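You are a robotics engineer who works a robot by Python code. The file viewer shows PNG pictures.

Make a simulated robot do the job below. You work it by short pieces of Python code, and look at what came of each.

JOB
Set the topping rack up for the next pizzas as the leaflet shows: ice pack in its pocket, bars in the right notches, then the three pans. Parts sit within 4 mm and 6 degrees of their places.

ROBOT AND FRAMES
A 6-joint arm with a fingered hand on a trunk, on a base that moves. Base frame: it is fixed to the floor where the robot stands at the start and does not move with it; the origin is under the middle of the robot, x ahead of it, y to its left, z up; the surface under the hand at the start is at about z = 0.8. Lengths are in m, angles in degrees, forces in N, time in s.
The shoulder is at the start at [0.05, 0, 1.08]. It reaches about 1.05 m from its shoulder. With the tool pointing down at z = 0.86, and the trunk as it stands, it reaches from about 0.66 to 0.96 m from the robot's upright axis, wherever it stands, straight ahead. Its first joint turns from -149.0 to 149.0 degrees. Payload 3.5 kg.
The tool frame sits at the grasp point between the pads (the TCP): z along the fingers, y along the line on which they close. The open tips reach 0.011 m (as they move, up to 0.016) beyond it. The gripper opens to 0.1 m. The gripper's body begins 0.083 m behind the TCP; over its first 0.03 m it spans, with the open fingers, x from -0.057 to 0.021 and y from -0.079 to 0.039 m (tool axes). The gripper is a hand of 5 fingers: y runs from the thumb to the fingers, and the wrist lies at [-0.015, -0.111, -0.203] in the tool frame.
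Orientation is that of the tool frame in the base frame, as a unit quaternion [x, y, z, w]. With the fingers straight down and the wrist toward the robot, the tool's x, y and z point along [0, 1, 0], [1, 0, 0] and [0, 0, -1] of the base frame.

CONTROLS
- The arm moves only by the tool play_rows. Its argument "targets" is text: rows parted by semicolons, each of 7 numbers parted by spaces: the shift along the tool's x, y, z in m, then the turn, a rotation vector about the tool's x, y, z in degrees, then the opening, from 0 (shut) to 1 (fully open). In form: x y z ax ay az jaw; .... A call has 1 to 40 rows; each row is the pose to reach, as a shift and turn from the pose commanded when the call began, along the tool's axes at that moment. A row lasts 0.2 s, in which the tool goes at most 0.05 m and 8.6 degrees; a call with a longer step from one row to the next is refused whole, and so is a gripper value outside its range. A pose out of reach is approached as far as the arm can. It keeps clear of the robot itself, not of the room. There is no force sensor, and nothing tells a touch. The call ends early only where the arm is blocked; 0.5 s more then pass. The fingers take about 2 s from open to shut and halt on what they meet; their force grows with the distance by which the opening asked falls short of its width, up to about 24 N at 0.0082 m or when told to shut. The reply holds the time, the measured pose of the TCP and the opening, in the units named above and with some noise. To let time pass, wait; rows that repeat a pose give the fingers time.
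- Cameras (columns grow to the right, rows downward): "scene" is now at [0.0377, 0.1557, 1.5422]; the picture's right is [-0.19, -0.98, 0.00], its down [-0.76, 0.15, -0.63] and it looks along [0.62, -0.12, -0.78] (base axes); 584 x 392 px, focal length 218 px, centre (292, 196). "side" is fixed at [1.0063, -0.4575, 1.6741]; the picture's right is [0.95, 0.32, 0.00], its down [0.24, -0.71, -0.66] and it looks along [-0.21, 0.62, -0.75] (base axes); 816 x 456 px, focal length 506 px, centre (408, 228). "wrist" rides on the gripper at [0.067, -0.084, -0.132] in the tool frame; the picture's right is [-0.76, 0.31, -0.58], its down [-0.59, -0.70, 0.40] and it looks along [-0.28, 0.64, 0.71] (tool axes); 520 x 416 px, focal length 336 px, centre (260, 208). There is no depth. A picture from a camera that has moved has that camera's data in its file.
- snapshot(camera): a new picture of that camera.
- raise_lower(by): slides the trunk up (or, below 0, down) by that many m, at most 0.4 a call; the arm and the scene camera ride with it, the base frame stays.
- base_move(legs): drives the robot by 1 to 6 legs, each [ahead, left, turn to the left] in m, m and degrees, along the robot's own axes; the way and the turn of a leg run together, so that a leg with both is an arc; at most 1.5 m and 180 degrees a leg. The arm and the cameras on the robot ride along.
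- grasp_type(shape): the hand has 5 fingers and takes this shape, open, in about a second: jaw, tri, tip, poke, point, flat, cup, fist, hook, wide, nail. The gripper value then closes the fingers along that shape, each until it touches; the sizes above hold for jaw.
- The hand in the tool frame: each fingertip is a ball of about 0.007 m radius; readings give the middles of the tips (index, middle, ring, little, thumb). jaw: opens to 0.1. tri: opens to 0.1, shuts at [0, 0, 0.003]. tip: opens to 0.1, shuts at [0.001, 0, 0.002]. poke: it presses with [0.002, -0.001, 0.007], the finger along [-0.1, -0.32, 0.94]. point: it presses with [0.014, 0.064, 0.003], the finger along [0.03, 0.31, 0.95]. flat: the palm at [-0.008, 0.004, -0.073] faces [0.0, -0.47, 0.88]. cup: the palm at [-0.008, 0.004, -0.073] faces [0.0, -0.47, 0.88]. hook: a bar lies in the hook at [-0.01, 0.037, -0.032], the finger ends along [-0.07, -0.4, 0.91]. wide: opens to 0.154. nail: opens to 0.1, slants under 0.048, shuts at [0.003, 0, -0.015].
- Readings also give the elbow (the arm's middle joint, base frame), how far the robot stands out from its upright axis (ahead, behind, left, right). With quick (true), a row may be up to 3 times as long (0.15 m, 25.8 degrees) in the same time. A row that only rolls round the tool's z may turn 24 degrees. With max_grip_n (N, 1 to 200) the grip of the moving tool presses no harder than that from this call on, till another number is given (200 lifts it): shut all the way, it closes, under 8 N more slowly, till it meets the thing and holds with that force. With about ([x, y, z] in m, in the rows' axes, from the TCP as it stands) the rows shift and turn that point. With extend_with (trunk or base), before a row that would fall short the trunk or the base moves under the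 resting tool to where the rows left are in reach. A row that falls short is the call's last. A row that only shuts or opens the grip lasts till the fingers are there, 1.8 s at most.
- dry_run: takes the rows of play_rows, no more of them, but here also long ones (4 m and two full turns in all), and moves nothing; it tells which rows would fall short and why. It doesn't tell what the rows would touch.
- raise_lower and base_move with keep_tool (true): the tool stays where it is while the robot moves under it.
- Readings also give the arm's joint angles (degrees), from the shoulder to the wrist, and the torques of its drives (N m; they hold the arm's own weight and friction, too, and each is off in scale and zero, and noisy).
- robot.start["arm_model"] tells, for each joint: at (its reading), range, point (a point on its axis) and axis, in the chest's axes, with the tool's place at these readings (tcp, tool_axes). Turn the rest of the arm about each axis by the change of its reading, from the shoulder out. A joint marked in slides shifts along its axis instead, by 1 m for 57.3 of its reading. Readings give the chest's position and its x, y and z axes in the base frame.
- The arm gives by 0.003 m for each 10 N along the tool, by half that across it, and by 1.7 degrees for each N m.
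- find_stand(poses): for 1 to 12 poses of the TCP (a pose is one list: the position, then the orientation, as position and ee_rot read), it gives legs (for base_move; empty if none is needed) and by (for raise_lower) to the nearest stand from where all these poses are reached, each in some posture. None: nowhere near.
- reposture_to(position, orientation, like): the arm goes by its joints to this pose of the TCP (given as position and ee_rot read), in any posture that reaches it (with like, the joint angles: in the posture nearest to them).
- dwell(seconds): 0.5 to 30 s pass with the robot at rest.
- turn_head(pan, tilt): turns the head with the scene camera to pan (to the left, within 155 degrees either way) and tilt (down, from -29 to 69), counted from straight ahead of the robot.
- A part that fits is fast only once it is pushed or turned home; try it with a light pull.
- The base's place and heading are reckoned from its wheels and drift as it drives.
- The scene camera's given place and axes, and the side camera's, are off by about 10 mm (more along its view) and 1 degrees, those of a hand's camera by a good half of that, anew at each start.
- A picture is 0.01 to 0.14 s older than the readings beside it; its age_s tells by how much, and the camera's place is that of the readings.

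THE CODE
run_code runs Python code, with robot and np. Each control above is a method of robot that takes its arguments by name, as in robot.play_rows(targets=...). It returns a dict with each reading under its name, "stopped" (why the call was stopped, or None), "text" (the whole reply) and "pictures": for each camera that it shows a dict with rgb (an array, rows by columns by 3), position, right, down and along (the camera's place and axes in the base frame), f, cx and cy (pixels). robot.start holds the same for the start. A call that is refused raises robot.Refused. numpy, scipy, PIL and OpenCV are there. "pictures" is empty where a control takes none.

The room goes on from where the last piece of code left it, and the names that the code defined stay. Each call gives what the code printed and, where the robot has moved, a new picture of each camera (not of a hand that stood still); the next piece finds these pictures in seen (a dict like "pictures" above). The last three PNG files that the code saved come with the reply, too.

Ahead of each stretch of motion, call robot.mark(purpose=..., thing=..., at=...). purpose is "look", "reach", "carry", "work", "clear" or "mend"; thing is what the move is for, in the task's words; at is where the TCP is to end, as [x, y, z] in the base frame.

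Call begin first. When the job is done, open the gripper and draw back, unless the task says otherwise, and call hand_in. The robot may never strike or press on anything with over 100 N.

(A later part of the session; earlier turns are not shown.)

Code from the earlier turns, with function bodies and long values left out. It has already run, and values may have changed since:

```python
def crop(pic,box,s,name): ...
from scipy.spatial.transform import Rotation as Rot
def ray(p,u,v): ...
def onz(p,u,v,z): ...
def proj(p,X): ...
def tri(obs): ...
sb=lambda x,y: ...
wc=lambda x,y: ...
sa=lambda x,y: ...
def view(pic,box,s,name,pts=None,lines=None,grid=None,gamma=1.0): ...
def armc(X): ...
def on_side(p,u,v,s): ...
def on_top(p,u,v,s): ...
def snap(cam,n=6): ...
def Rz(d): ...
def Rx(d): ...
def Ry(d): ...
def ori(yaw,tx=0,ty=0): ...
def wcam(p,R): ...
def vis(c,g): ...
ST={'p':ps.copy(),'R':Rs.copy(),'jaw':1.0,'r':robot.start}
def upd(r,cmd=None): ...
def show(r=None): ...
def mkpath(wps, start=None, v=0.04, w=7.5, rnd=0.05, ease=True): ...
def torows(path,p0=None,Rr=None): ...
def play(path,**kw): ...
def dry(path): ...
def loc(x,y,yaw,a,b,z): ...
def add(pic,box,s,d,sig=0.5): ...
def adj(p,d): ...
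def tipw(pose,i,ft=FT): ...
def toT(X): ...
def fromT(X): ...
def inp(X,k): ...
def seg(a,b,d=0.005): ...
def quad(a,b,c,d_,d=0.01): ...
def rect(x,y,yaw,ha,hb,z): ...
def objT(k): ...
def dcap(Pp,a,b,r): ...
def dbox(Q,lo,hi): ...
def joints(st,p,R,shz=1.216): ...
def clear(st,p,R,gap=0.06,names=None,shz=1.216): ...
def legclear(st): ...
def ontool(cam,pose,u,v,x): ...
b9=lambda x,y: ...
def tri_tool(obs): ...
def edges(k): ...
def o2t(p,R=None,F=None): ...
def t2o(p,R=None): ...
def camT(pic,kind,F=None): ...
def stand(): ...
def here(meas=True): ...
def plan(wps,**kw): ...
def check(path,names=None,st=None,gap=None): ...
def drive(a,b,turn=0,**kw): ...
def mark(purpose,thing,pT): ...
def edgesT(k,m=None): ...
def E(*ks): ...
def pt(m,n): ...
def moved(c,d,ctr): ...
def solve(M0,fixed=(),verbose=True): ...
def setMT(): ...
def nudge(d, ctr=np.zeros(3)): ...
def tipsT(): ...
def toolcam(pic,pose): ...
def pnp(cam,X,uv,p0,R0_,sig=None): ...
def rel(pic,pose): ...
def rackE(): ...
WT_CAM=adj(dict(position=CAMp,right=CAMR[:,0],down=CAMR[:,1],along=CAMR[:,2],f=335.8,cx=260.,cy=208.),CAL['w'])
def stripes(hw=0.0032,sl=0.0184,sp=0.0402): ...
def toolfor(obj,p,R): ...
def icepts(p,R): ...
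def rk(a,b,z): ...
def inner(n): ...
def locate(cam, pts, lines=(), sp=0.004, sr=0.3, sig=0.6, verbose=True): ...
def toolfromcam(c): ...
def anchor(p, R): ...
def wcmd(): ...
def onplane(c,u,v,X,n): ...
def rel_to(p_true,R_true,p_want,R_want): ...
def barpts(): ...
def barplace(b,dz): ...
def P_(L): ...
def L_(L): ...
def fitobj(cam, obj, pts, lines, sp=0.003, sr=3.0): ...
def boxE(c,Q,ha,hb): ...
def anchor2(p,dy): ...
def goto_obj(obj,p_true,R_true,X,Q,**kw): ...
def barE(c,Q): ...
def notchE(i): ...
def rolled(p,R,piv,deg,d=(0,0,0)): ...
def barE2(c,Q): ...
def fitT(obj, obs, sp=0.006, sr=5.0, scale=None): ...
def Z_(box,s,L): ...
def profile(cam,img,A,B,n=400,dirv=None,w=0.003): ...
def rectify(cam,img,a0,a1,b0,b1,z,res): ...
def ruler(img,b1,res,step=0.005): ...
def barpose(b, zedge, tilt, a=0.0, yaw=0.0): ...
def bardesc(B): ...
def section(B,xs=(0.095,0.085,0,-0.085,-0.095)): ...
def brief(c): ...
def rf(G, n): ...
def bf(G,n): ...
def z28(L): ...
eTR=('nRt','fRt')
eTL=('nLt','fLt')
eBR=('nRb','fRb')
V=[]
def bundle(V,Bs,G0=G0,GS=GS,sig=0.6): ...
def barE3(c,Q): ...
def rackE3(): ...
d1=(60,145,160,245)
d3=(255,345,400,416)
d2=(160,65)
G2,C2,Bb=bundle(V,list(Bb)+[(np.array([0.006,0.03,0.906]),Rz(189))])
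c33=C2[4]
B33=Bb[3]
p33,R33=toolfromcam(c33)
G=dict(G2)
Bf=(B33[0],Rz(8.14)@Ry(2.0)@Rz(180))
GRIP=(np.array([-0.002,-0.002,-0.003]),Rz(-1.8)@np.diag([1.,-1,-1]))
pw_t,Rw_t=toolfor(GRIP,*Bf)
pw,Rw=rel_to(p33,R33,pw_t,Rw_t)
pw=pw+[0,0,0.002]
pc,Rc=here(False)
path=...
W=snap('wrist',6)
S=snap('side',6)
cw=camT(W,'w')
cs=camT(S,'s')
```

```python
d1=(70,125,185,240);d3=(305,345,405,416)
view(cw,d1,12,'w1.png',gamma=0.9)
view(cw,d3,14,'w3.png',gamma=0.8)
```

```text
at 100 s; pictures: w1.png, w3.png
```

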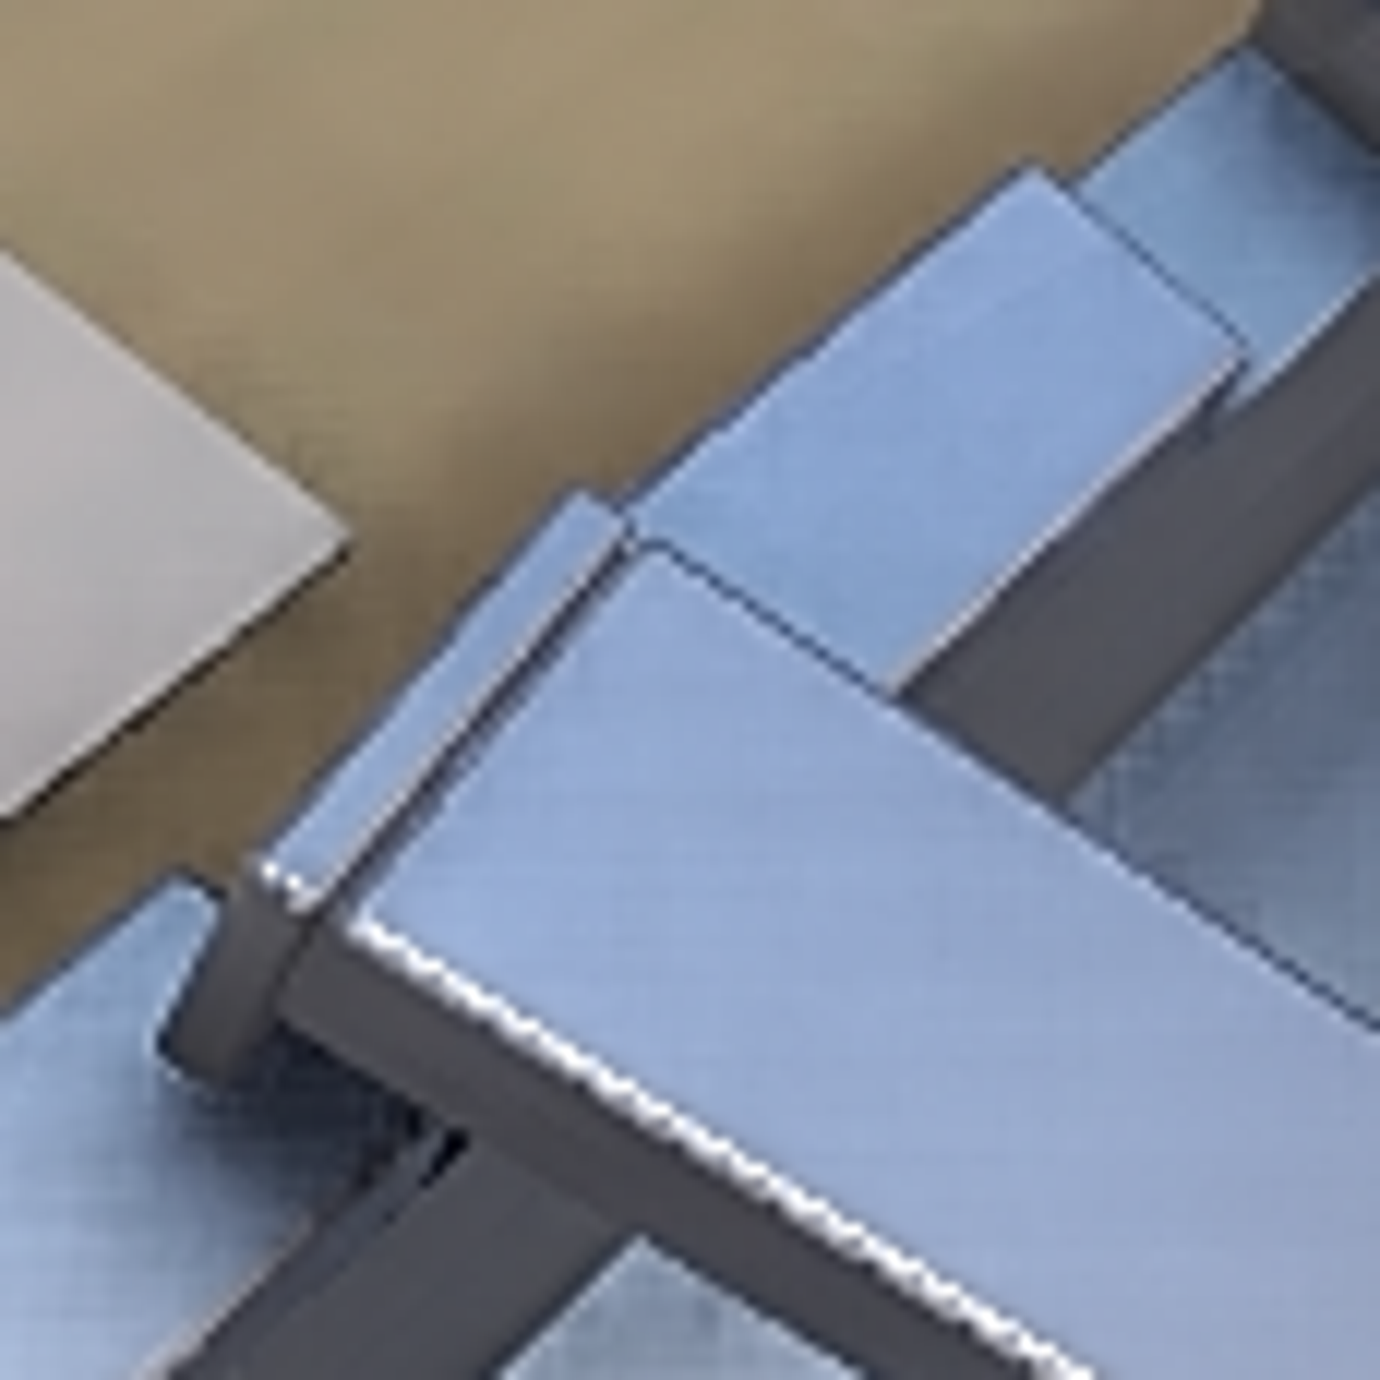

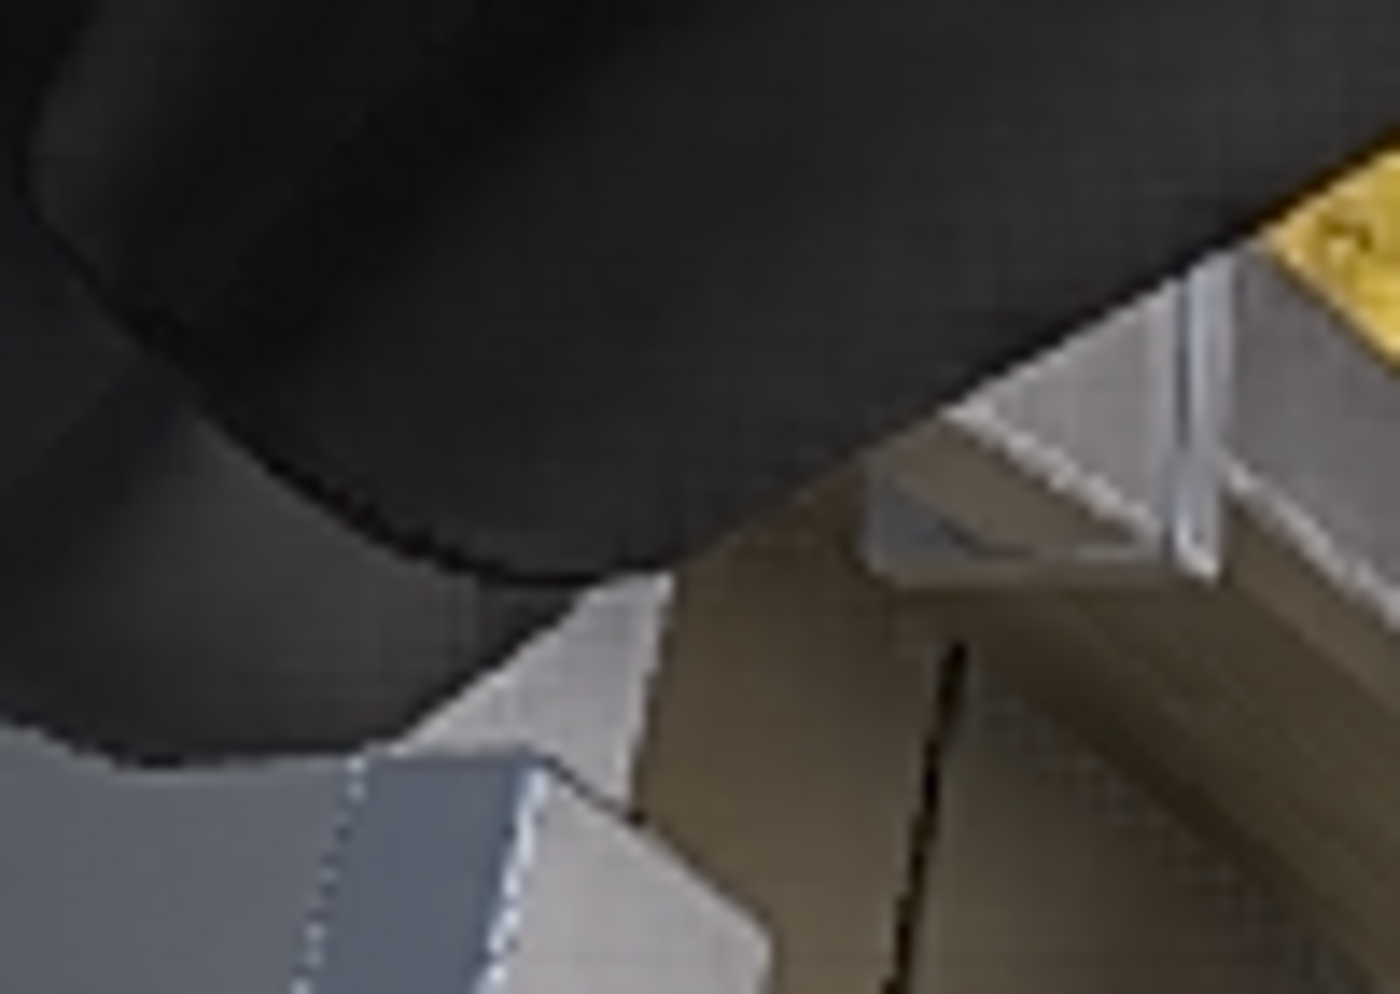

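```python
V.append(dict(cam=cw,bar=3,rp=z28([('CoNL',692,177),('CiNL',708,228),('n0o',501,333),('n0i',550,375),('n4o',80,684),('n4i',161,741),('n4ib',156,758),('n4ob',77,708)])+Z_(d1,12,[('n1o',1030,160),('n1i',1252,347),('n0ob',1243,42),('n3o',175,868)])+Z_(d3,14,[('f3i',538,755),('f3o',775,930),('f3ib',365,748)]),
  rl=z28([('CoNL','CoFL',972,444),('CiNL','CiFL',958,460)]),
  bp=Z_(d1,12,[('nRt',250,868),('nLt',578,482),('nRf',155,1050)])+Z_(d3,14,[('fRt',1218,585),('fRf',895,595)]),
  bl=Z_(d1,12,[(*eTR,1085,1375),(*eTL,1378,1027),(*eTL,680,548),(*eBR,860,1378),(*eBR,645,1237)])+z28([(*eTR,826,912),(*eTL,862,822),(*eBR,688,850),(*eBR,800,922)])+Z_(d3,14,[(*eTR,955,408)])))
G2,C2,Bb=bundle(V,list(Bb));G=dict(G2)
c34=C2[5];B34=Bb[3];bardesc(B34);section(B34,(0.095,0,-0.085));p34,R34=toolfromcam(c34);print(p34,here()[0],here(False)[0],np.degrees(Rot.from_matrix(R34@here(False)[1].T).as_rotvec()))
print([np.round(B34[1].T@(p34+R34@np.array(t)-B34[0]),4) for t in ST['r']['fingertips']])
def intool(B,p,R): 
    print('bar in tool',np.round(R.T@(B[0]-p)*1000,1),np.round(np.degrees(Rot.from_matrix(R.T@B[1]@np.diag([1.,-1,-1])).as_rotvec()),2));return R.T@(B[0]-p),R.T@B[1]
intool(B34,p34,R34)
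view(cs,(395,120,505,195),13,'s.png',lines=barE3(*B34)+rackE3(),gamma=0.8,pts=[p34+R34@np.array(t) for t in ST['r']['fingertips']])
view(c34,(200,200,360,360),8,'w.png',gamma=0.6,pts=[p34+R34@(np.array(t)+0.007*np.array(d)) for t in ST['r']['fingertips'] for d in [(0,0,0)]+[tuple(np.cos(a)*WT_CAM['right']+np.sin(a)*WT_CAM['down']) for a in np.arange(0,6.28,0.52)]])
```

```text
{'n1': '81.3±0.3', 'n2': '27.0±0.1', 'nw': '23.7±0.1', 'ta': '13.3±0.1', 'Ha': '91.4±0.3', 'Hb': '192.8±0.7', 'tb': '13.6±0.2', 'nd': '9.3±0.2', 'bl': '95.9±0.4', 'bw': '10.1±0.1', 'th': '16.8±0.2', 'tk': '8.6±0.2'}
0.53 [ 0.1  0.1 -0.2  0.  -0.3 -0.7  1.   0.5  0.5 -0.6  0.4  0.7 -1.4 -0.9  0.6  0.8 -0.2 -0.1 -0.3  0.1  0.3  0.2 -0.8 -0.  -0.3 -1.3  0.1  1.1 -0.3  0.6 -0.
 -0.1  0.2  0.   0.  -0.  -0.2 -0.1 -0.1  0.2 -0.1]
0.5 [ 0.3  0.2 -0.2 -0.2 -0.4 -0.  -0.2  0.5 -0.2  0.   0.2  0.6  0.1 -1.2  1.   0.  -0.5  1.4 -0.1 -0.4  0.1 -0.5 -0.5  0.3  0.1 -0.1  0.  -0.7  0.3  0.4  1.5
 -0.9 -0.2 -0.   0.2  0.   0.6 -0.3 -0.3 -0.3  0.7 -0.3  0.1 -0.  -0.3 -0.3 -0.5]
0.48 [ 0.3  0.2  0.1 -0.7 -0.4  0.3 -0.4  0.4 -0.1 -0.1  0.   0.4  0.1 -1.4  0.6 -0.  -0.5  1.4  0.8  0.2 -0.2 -0.6  0.2 -0.4  0.7 -0.9 -0.3  0.1 -0.3  0.   0.
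  0.6  0.  -0.2  0.5  0.3 -0.   0.   0.2  0.1  0.  -0.2 -0.6]
0.48 [ 1.3 -0.7 -0.1 -0.2 -0.2  0.2  0.9 -0.4 -0.7  0.5  0.  -0.6  0.  -0.2  0.   0.1  0.2 -0.1 -0.3 -0.   0.  -0.3 -0.2  0.3  0.9  0.4 -0.9  0.2 -1.8  0.  -0.3
  0.1  0.5 -0.2 -0.3 -0.   0.2  0.1 -0.1  0.1 -0.1  0.3  0.1  0.2 -0.2  0.3  0.  -0.2 -0.5 -0.1  1.   0.6]
0.45 [-0.3 -0.1 -0.1  0.2  0.   0.6  0.8 -0.8 -0.1  0.1  0.  -0.3  0.9 -0.2  0.1 -0.2  0.2 -1.  -0.6  0.9 -0.4  0.1  0.7  0.   0.2  0.1 -0.1 -0.  -0.6  0.4 -0.3
  0.1  0.1  0.1  0.   0.2 -0.2 -0.4 -0.5 -0.1  0.2 -0.1 -0.2  0.1  0.3  0.   0.  -0.4 -0.3  0.3 -0.5  1.2 -0.5  0.1 -1.3  0.7 -0.1  0.1]
0.41 [ 0.2 -0.6 -0.2 -0.7  0.2  0.4 -0.5  0.1  0.3 -0.  -0.5  0.  -0.9  0.6  0.5 -0.9  0.2  0.2  0.1  0.4  0.2 -0.1  0.6  0.1  0.  -0.4 -0.2  0.1  0.5  0.3  0.
 -1.1  0.  -0.5 -0.   0.1 -0.  -0.   0.2 -0.   0.1 -0.4 -0.9  0.  -0.3  0.5 -0.   0.2 -0.4 -0.1  0.7 -0.5]
bar sd [0.3 0.2 0.3] [0.64 0.17 0.07]
centre [0.007  0.0325 0.9061] yaw 7.98 pitch(near up) 2.62 roll(left low) -0.3
near tab bottom L/R [-0.0897  0.0293  0.0012] [-0.0868  0.0093  0.0011] under L/R [-0.0789  0.0308  0.0067] [-0.0761  0.0107  0.0066]
far tab bottom L/R [ 0.0995  0.0558 -0.0075] [ 0.1023  0.0358 -0.0076] under L/R [ 0.0893  0.0543 -0.001 ] [ 0.0921  0.0343 -0.0011]
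x 0.095 TL(a -88.3 b 29.4 z 17.2) TR(a -85.5 b 9.4 z 17.1) BR(a -86.0 b 9.3 z 7.1) BL(a -88.8 b 29.4 z 7.2)
x 0 TL(a 5.6 b 42.6 z 12.8) TR(a 8.4 b 22.5 z 12.7) BR(a 8.0 b 22.5 z 2.7) BL(a 5.2 b 42.6 z 2.8)
x -0.085 TL(a 89.7 b 54.4 z 8.9) TR(a 92.5 b 34.3 z 8.8) BR(a 92.1 b 34.3 z -1.1) BL(a 89.3 b 54.3 z -1.0)
[0.0043 0.0349 0.9057] [0.0023 0.0343 0.9083] [0.004  0.0347 0.9016] [ 0.1555 -0.1103  0.3161]
[array([ 0.0075, -0.0288, -0.0047]), array([-0.0102, -0.03  , -0.0036]), array([-0.0252, -0.0303, -0.0011]), array([-0.0402, -0.0296,  0.0114]), array([ 0.0028,  0.0252, -0.0036])]
bar in tool [-2.4 -2.6 -0.5] [ 0.1   0.44 -1.79]
at 100 s; pictures: s.png, w.png
```

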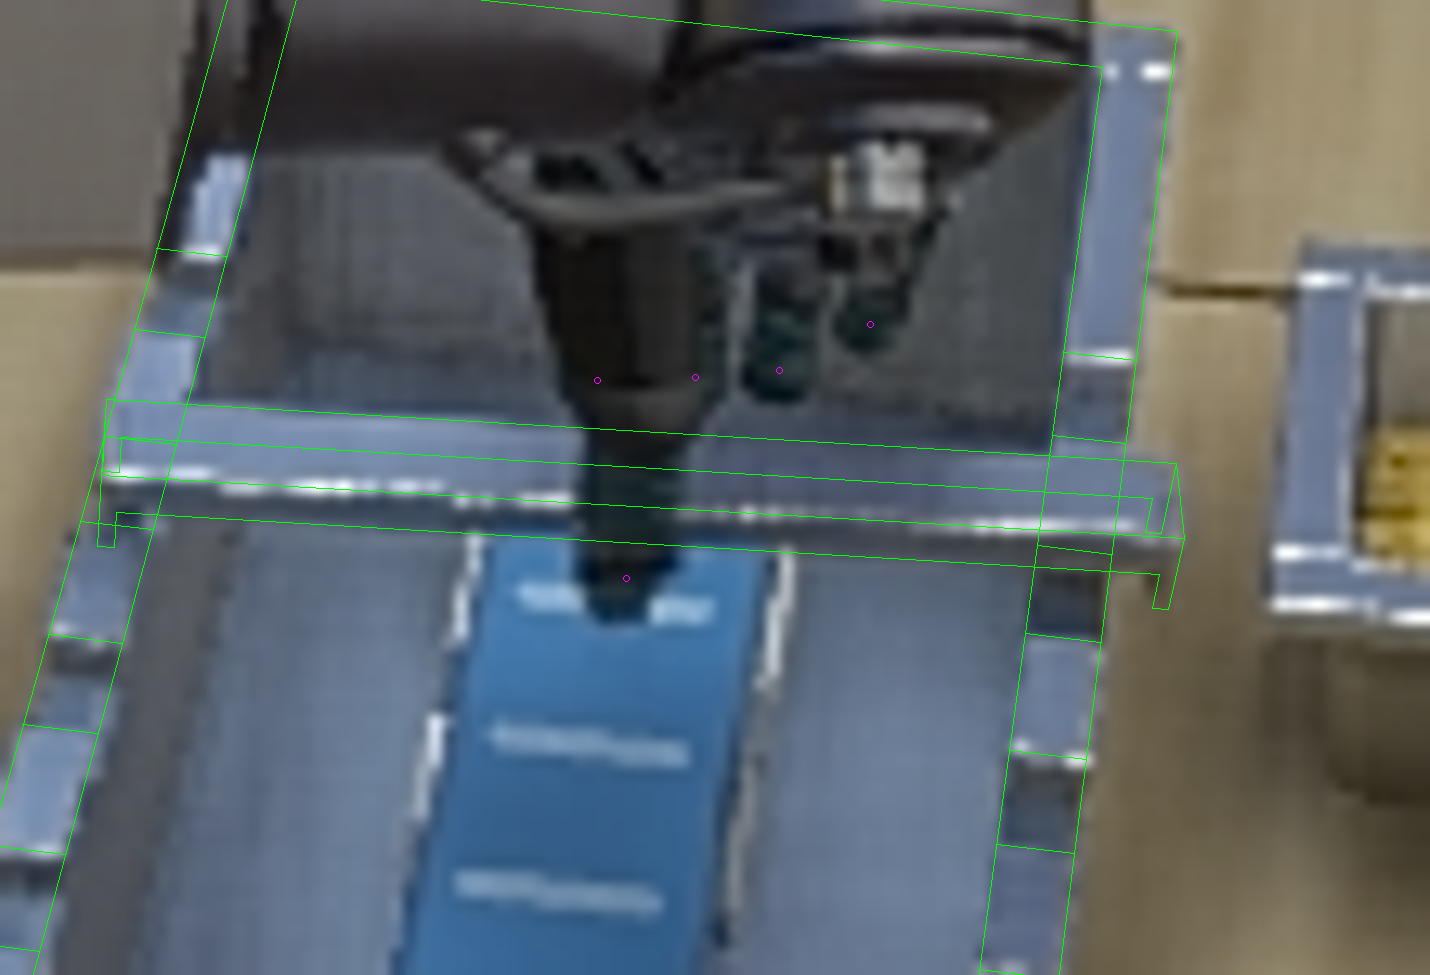

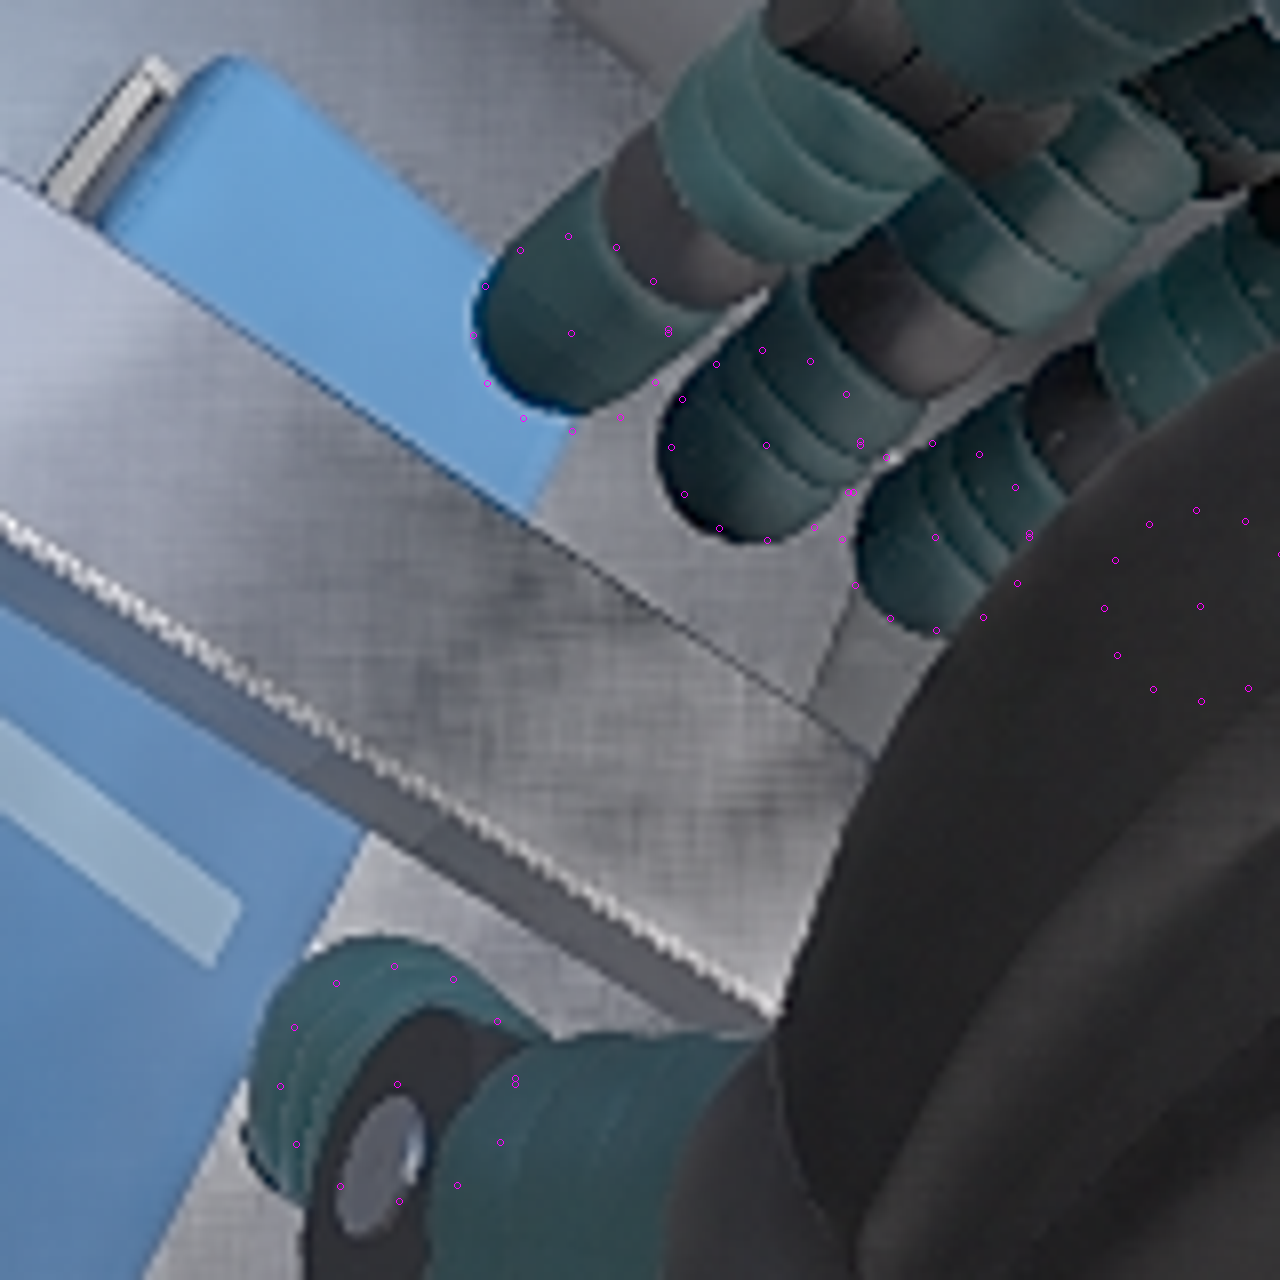

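```python
bl=G['bl'];bw=G['bw']
pc,Rc=here(False);pw=pc+Rc@[-0.0005,-0.002,0.0024]
o=t2o(pw,Rc)
mark('mend','first bar',pw)
play([(*o,0.34),(*o,0.28),(*o,0.23)])
print(ST['r']['fingertips'],ST['r']['finger_gap'])
W2=snap('wrist',4);cw2=camT(W2,'w')
view(cw2,(0,0,520,416),2.8,'w2.png')
S=snap('side',4);cs=camT(S,'s');view(cs,(395,120,505,195),13,'s.png',gamma=0.8)
```

```text
err mm [-1.5  0.2  5.9] deg [-0.1  -0.05  0.01]
[[0.006, 0.0173, 0.004], [-0.0114, 0.0193, 0.0043], [-0.0275, 0.0186, -0.0002], [-0.0417, 0.0207, -0.0114], [0.0005, -0.0178, 0.002]] 0.02
at 102 s; pictures: scene, wrist, side, w2.png, s.png
```

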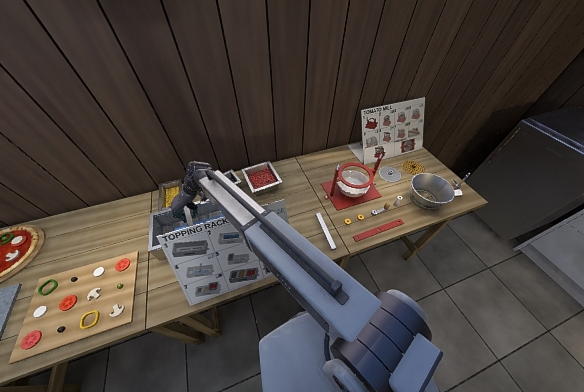

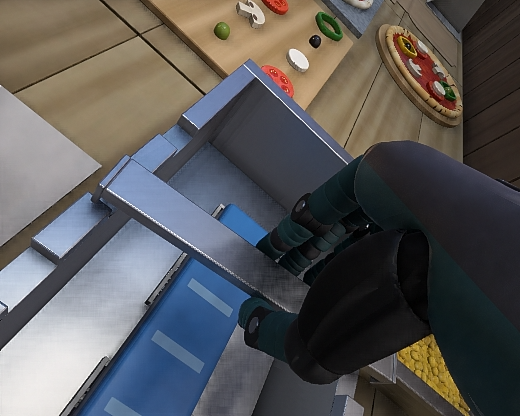

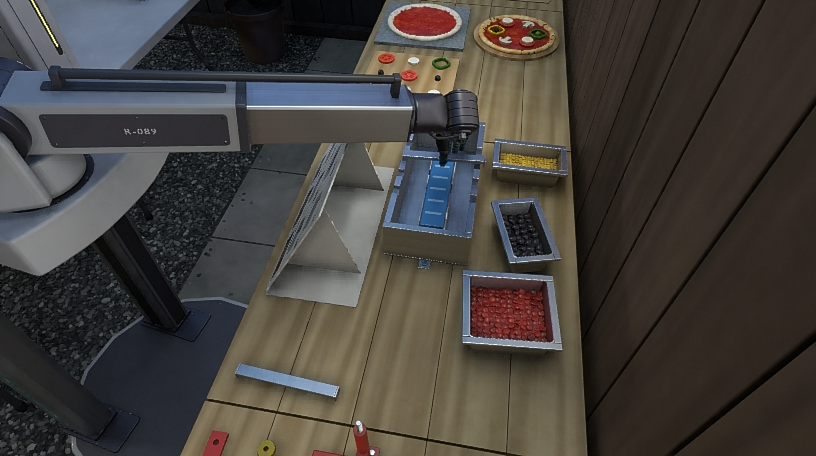

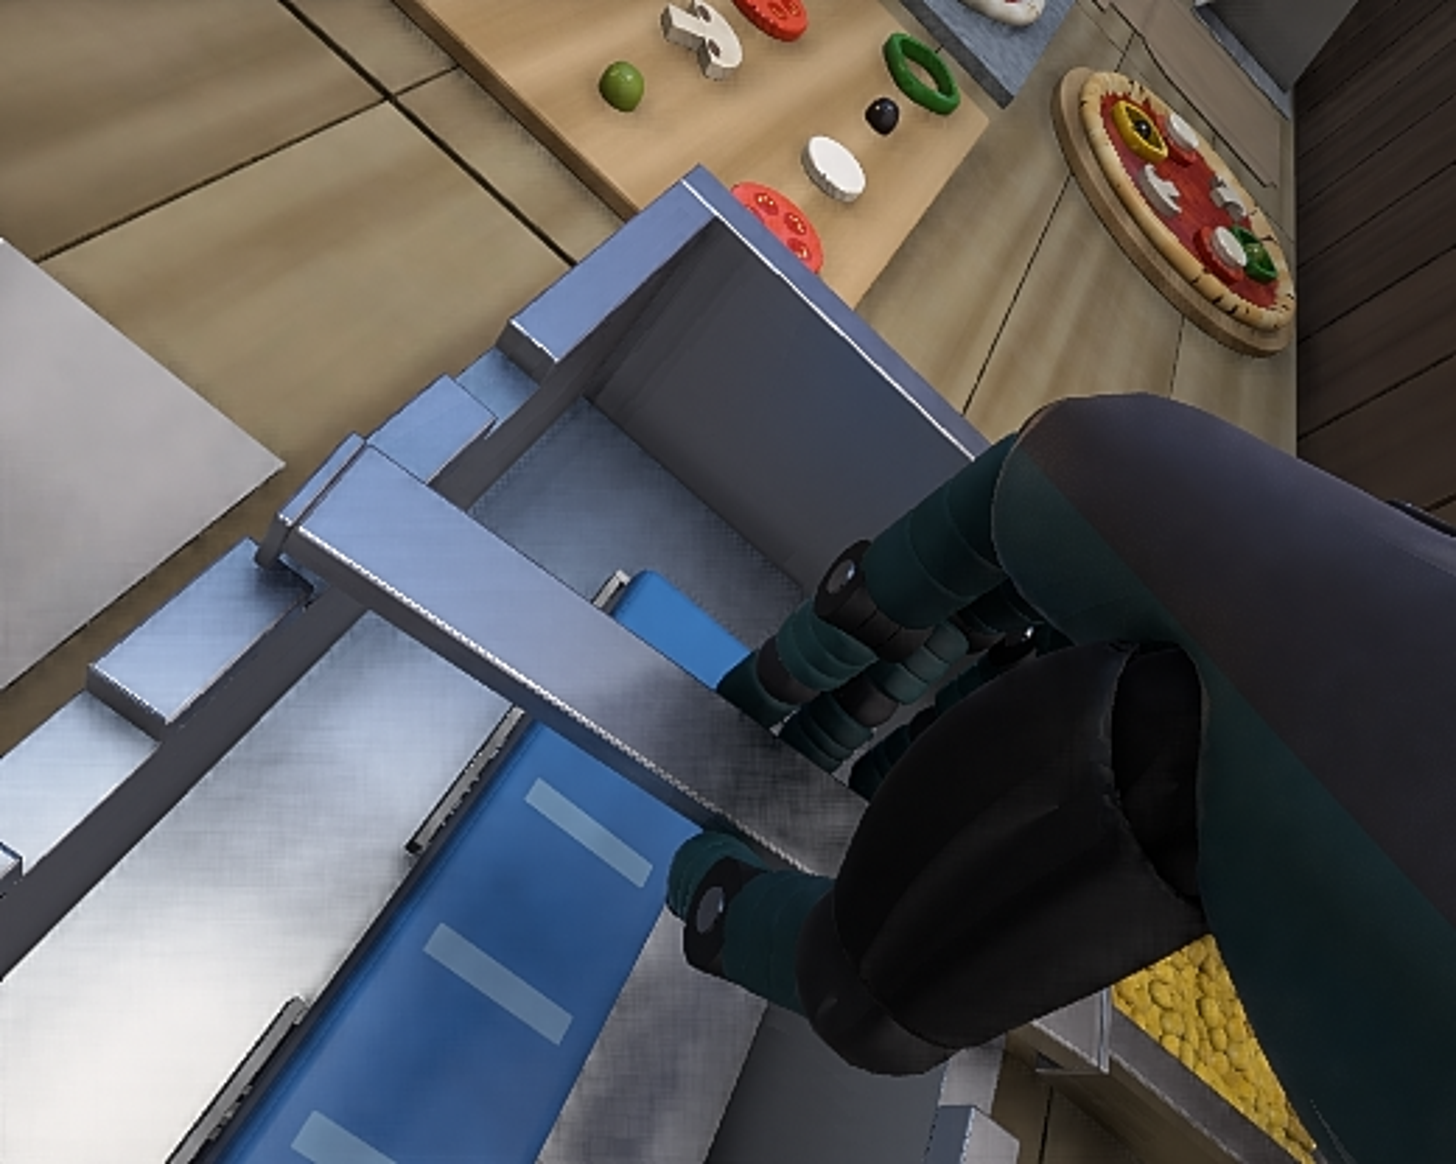

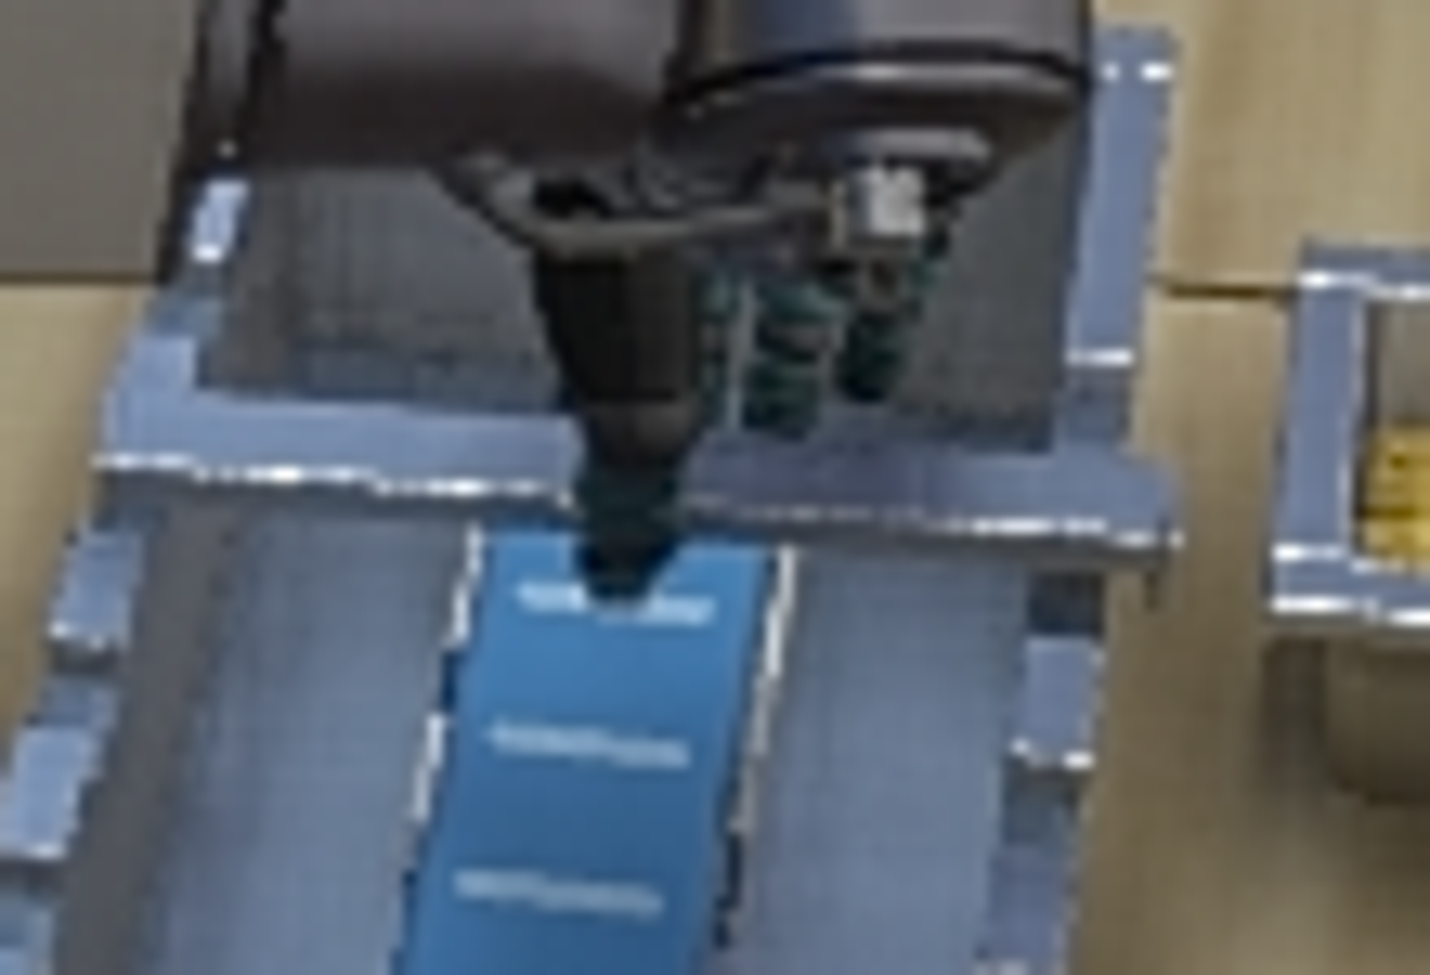

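```python
play([(*o,0.0)],max_grip_n=12);print(ST['r']['fingertips'],ST['r']['finger_gap'])
W2=snap('wrist',4);cw2=camT(W2,'w')
view(cw2,(0,0,520,416),2.8,'w2.png')
if ST['r']['finger_gap']>0.016:
    pc,Rc=here(False);mark('carry','first bar',pc+[0,0,0.025])
    play(plan([(pc+[0,0,0.025],Rc,0)],v=0.01));show()
W=snap('wrist',6);S=snap('side',6)
cw=camT(W,'w');cs=camT(S,'s')
view(cw,(0,0,520,416),2.8,'w.png')
view(cs,(395,120,505,195),13,'s.png',gamma=0.8)
```

```text
err mm [-1.4  0.2  5.5] deg [-0.22  0.05  0.24]
[[0.0049, 0.0139, 0.004], [-0.0115, 0.0142, 0.0044], [-0.0281, 0.0126, 0.0007], [-0.0424, 0.0098, -0.0117], [0.0009, -0.0168, 0.0031]] 0.0139
at 103 s; pictures: scene, wrist, side, w2.png, w.png, s.png
```

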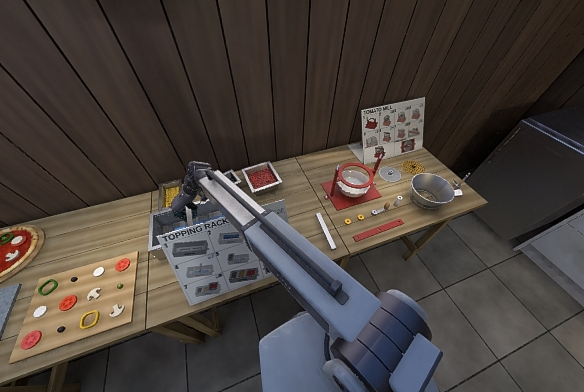

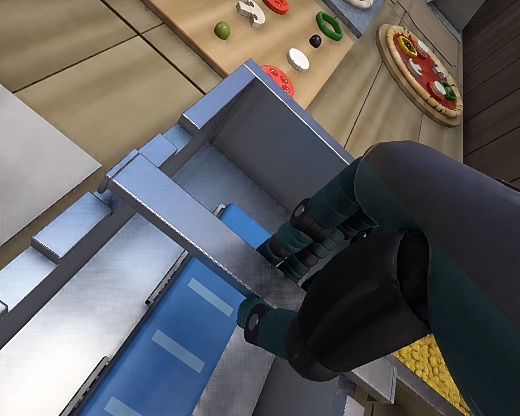

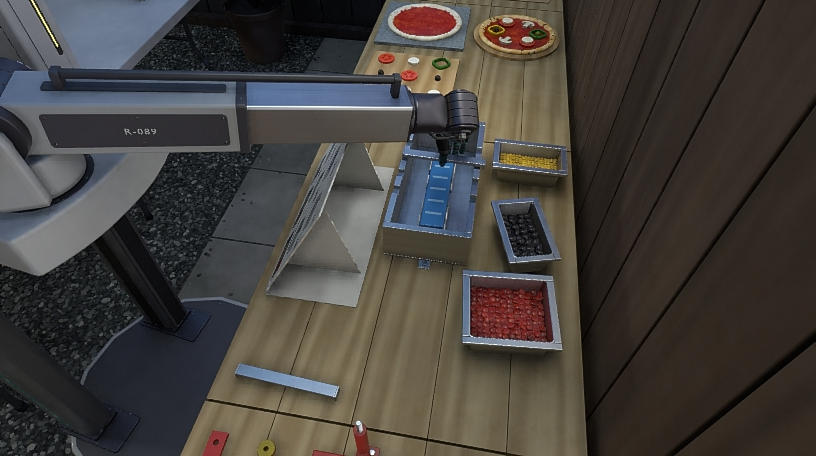

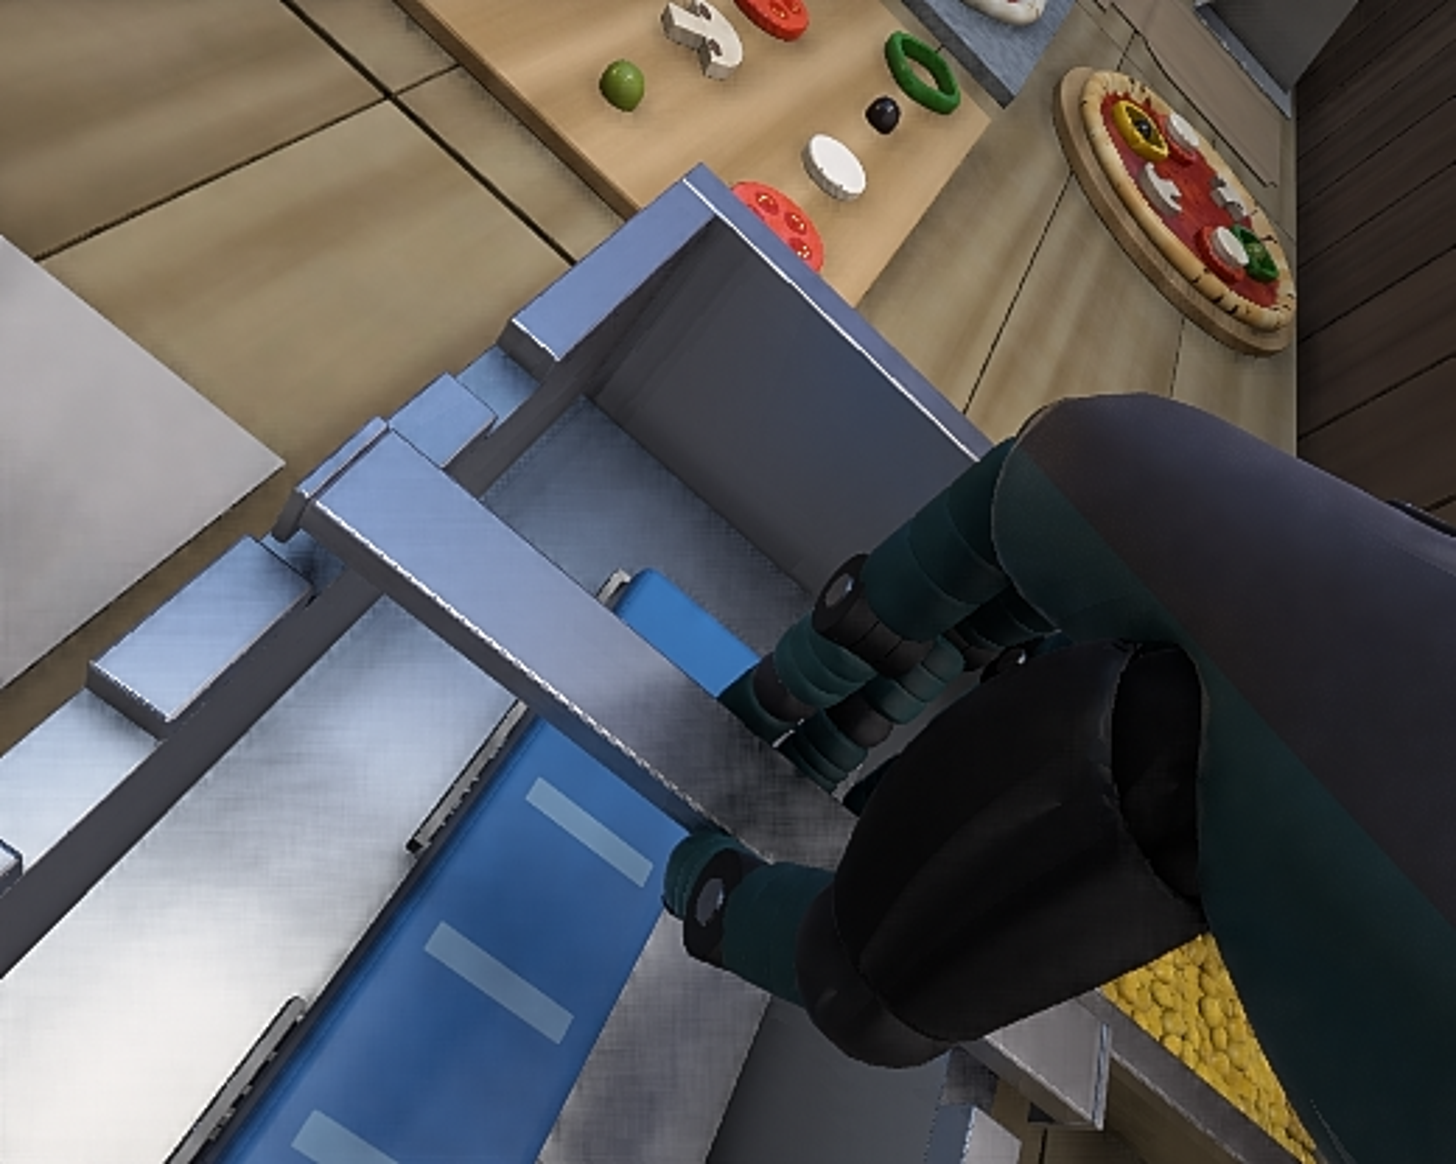

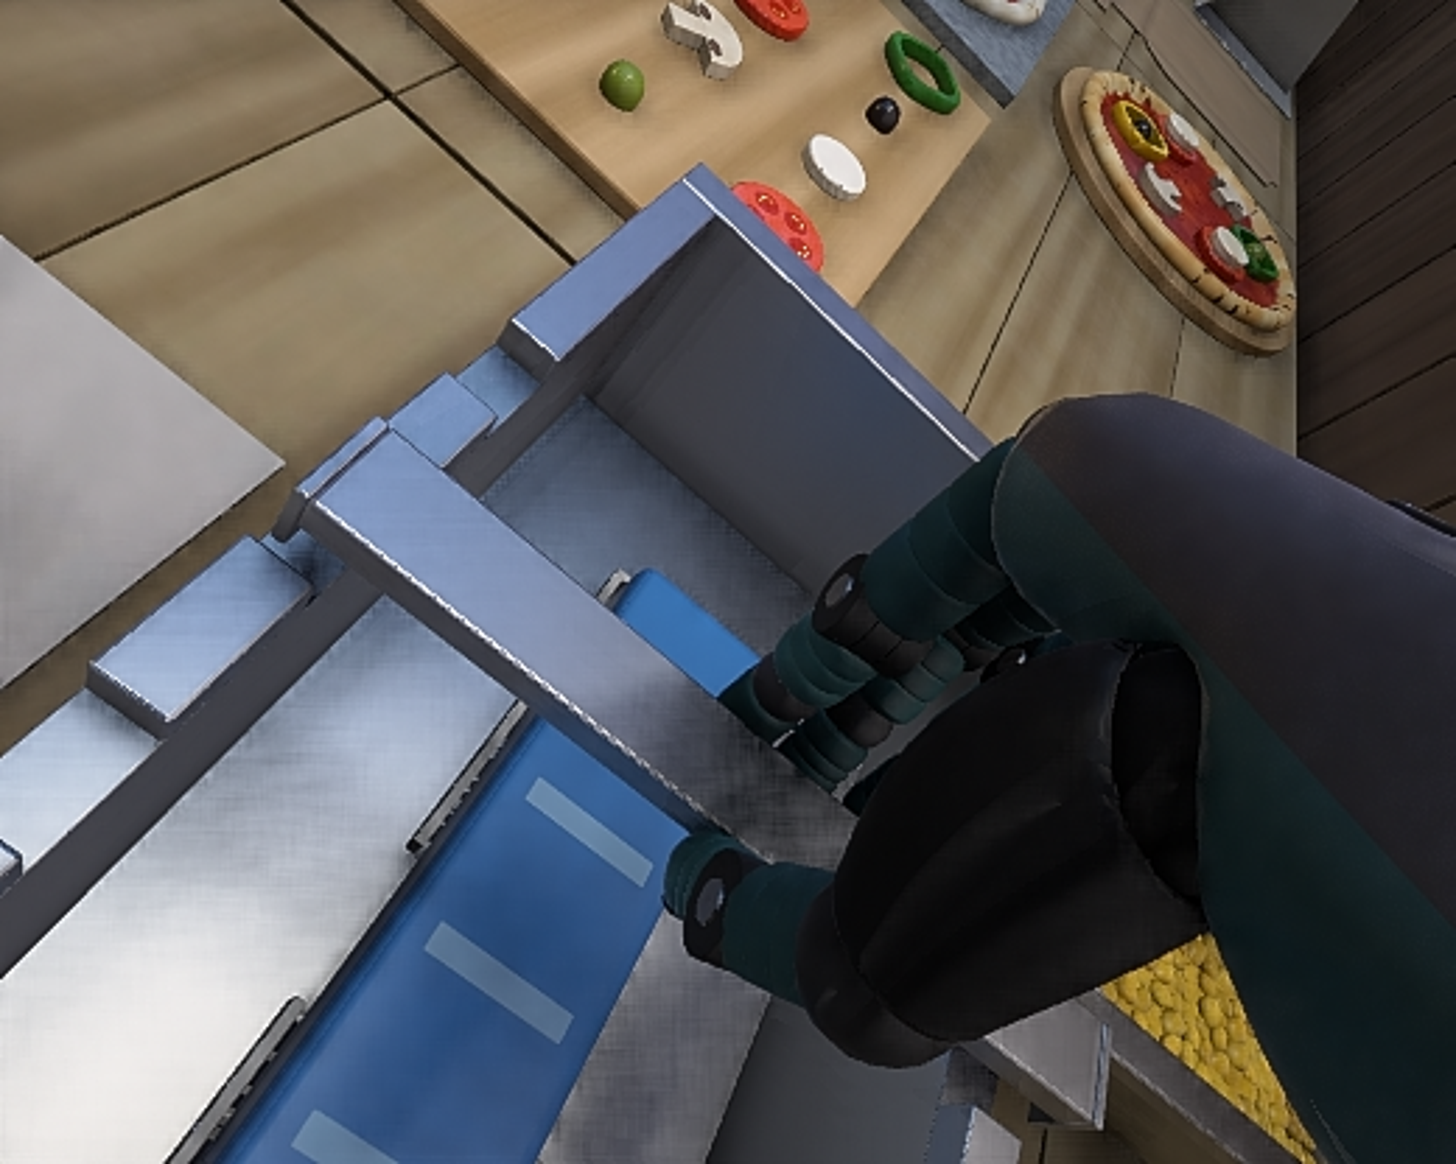

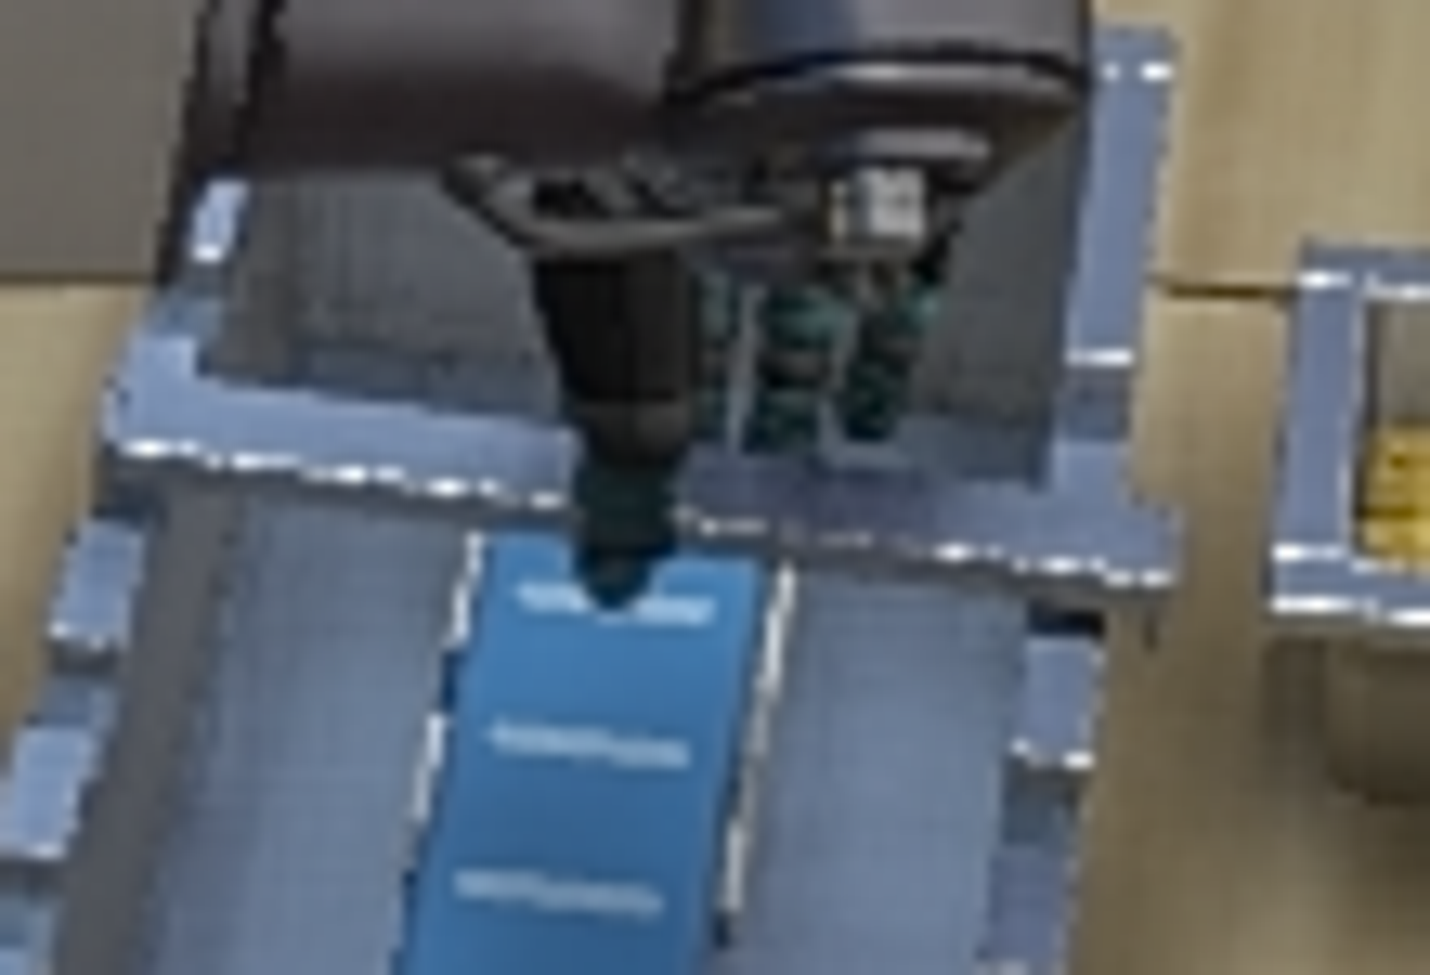

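```python
d1=(80,105,195,220);d3=(305,345,405,416)
view(cw,d1,12,'w1.png',gamma=0.9)
view(cw,d3,14,'w3.png',gamma=0.8)
view(cw,(215,215,335,335),11,'w2.png',gamma=0.55)
```

```text
at 103 s; pictures: w1.png, w3.png, w2.png
```

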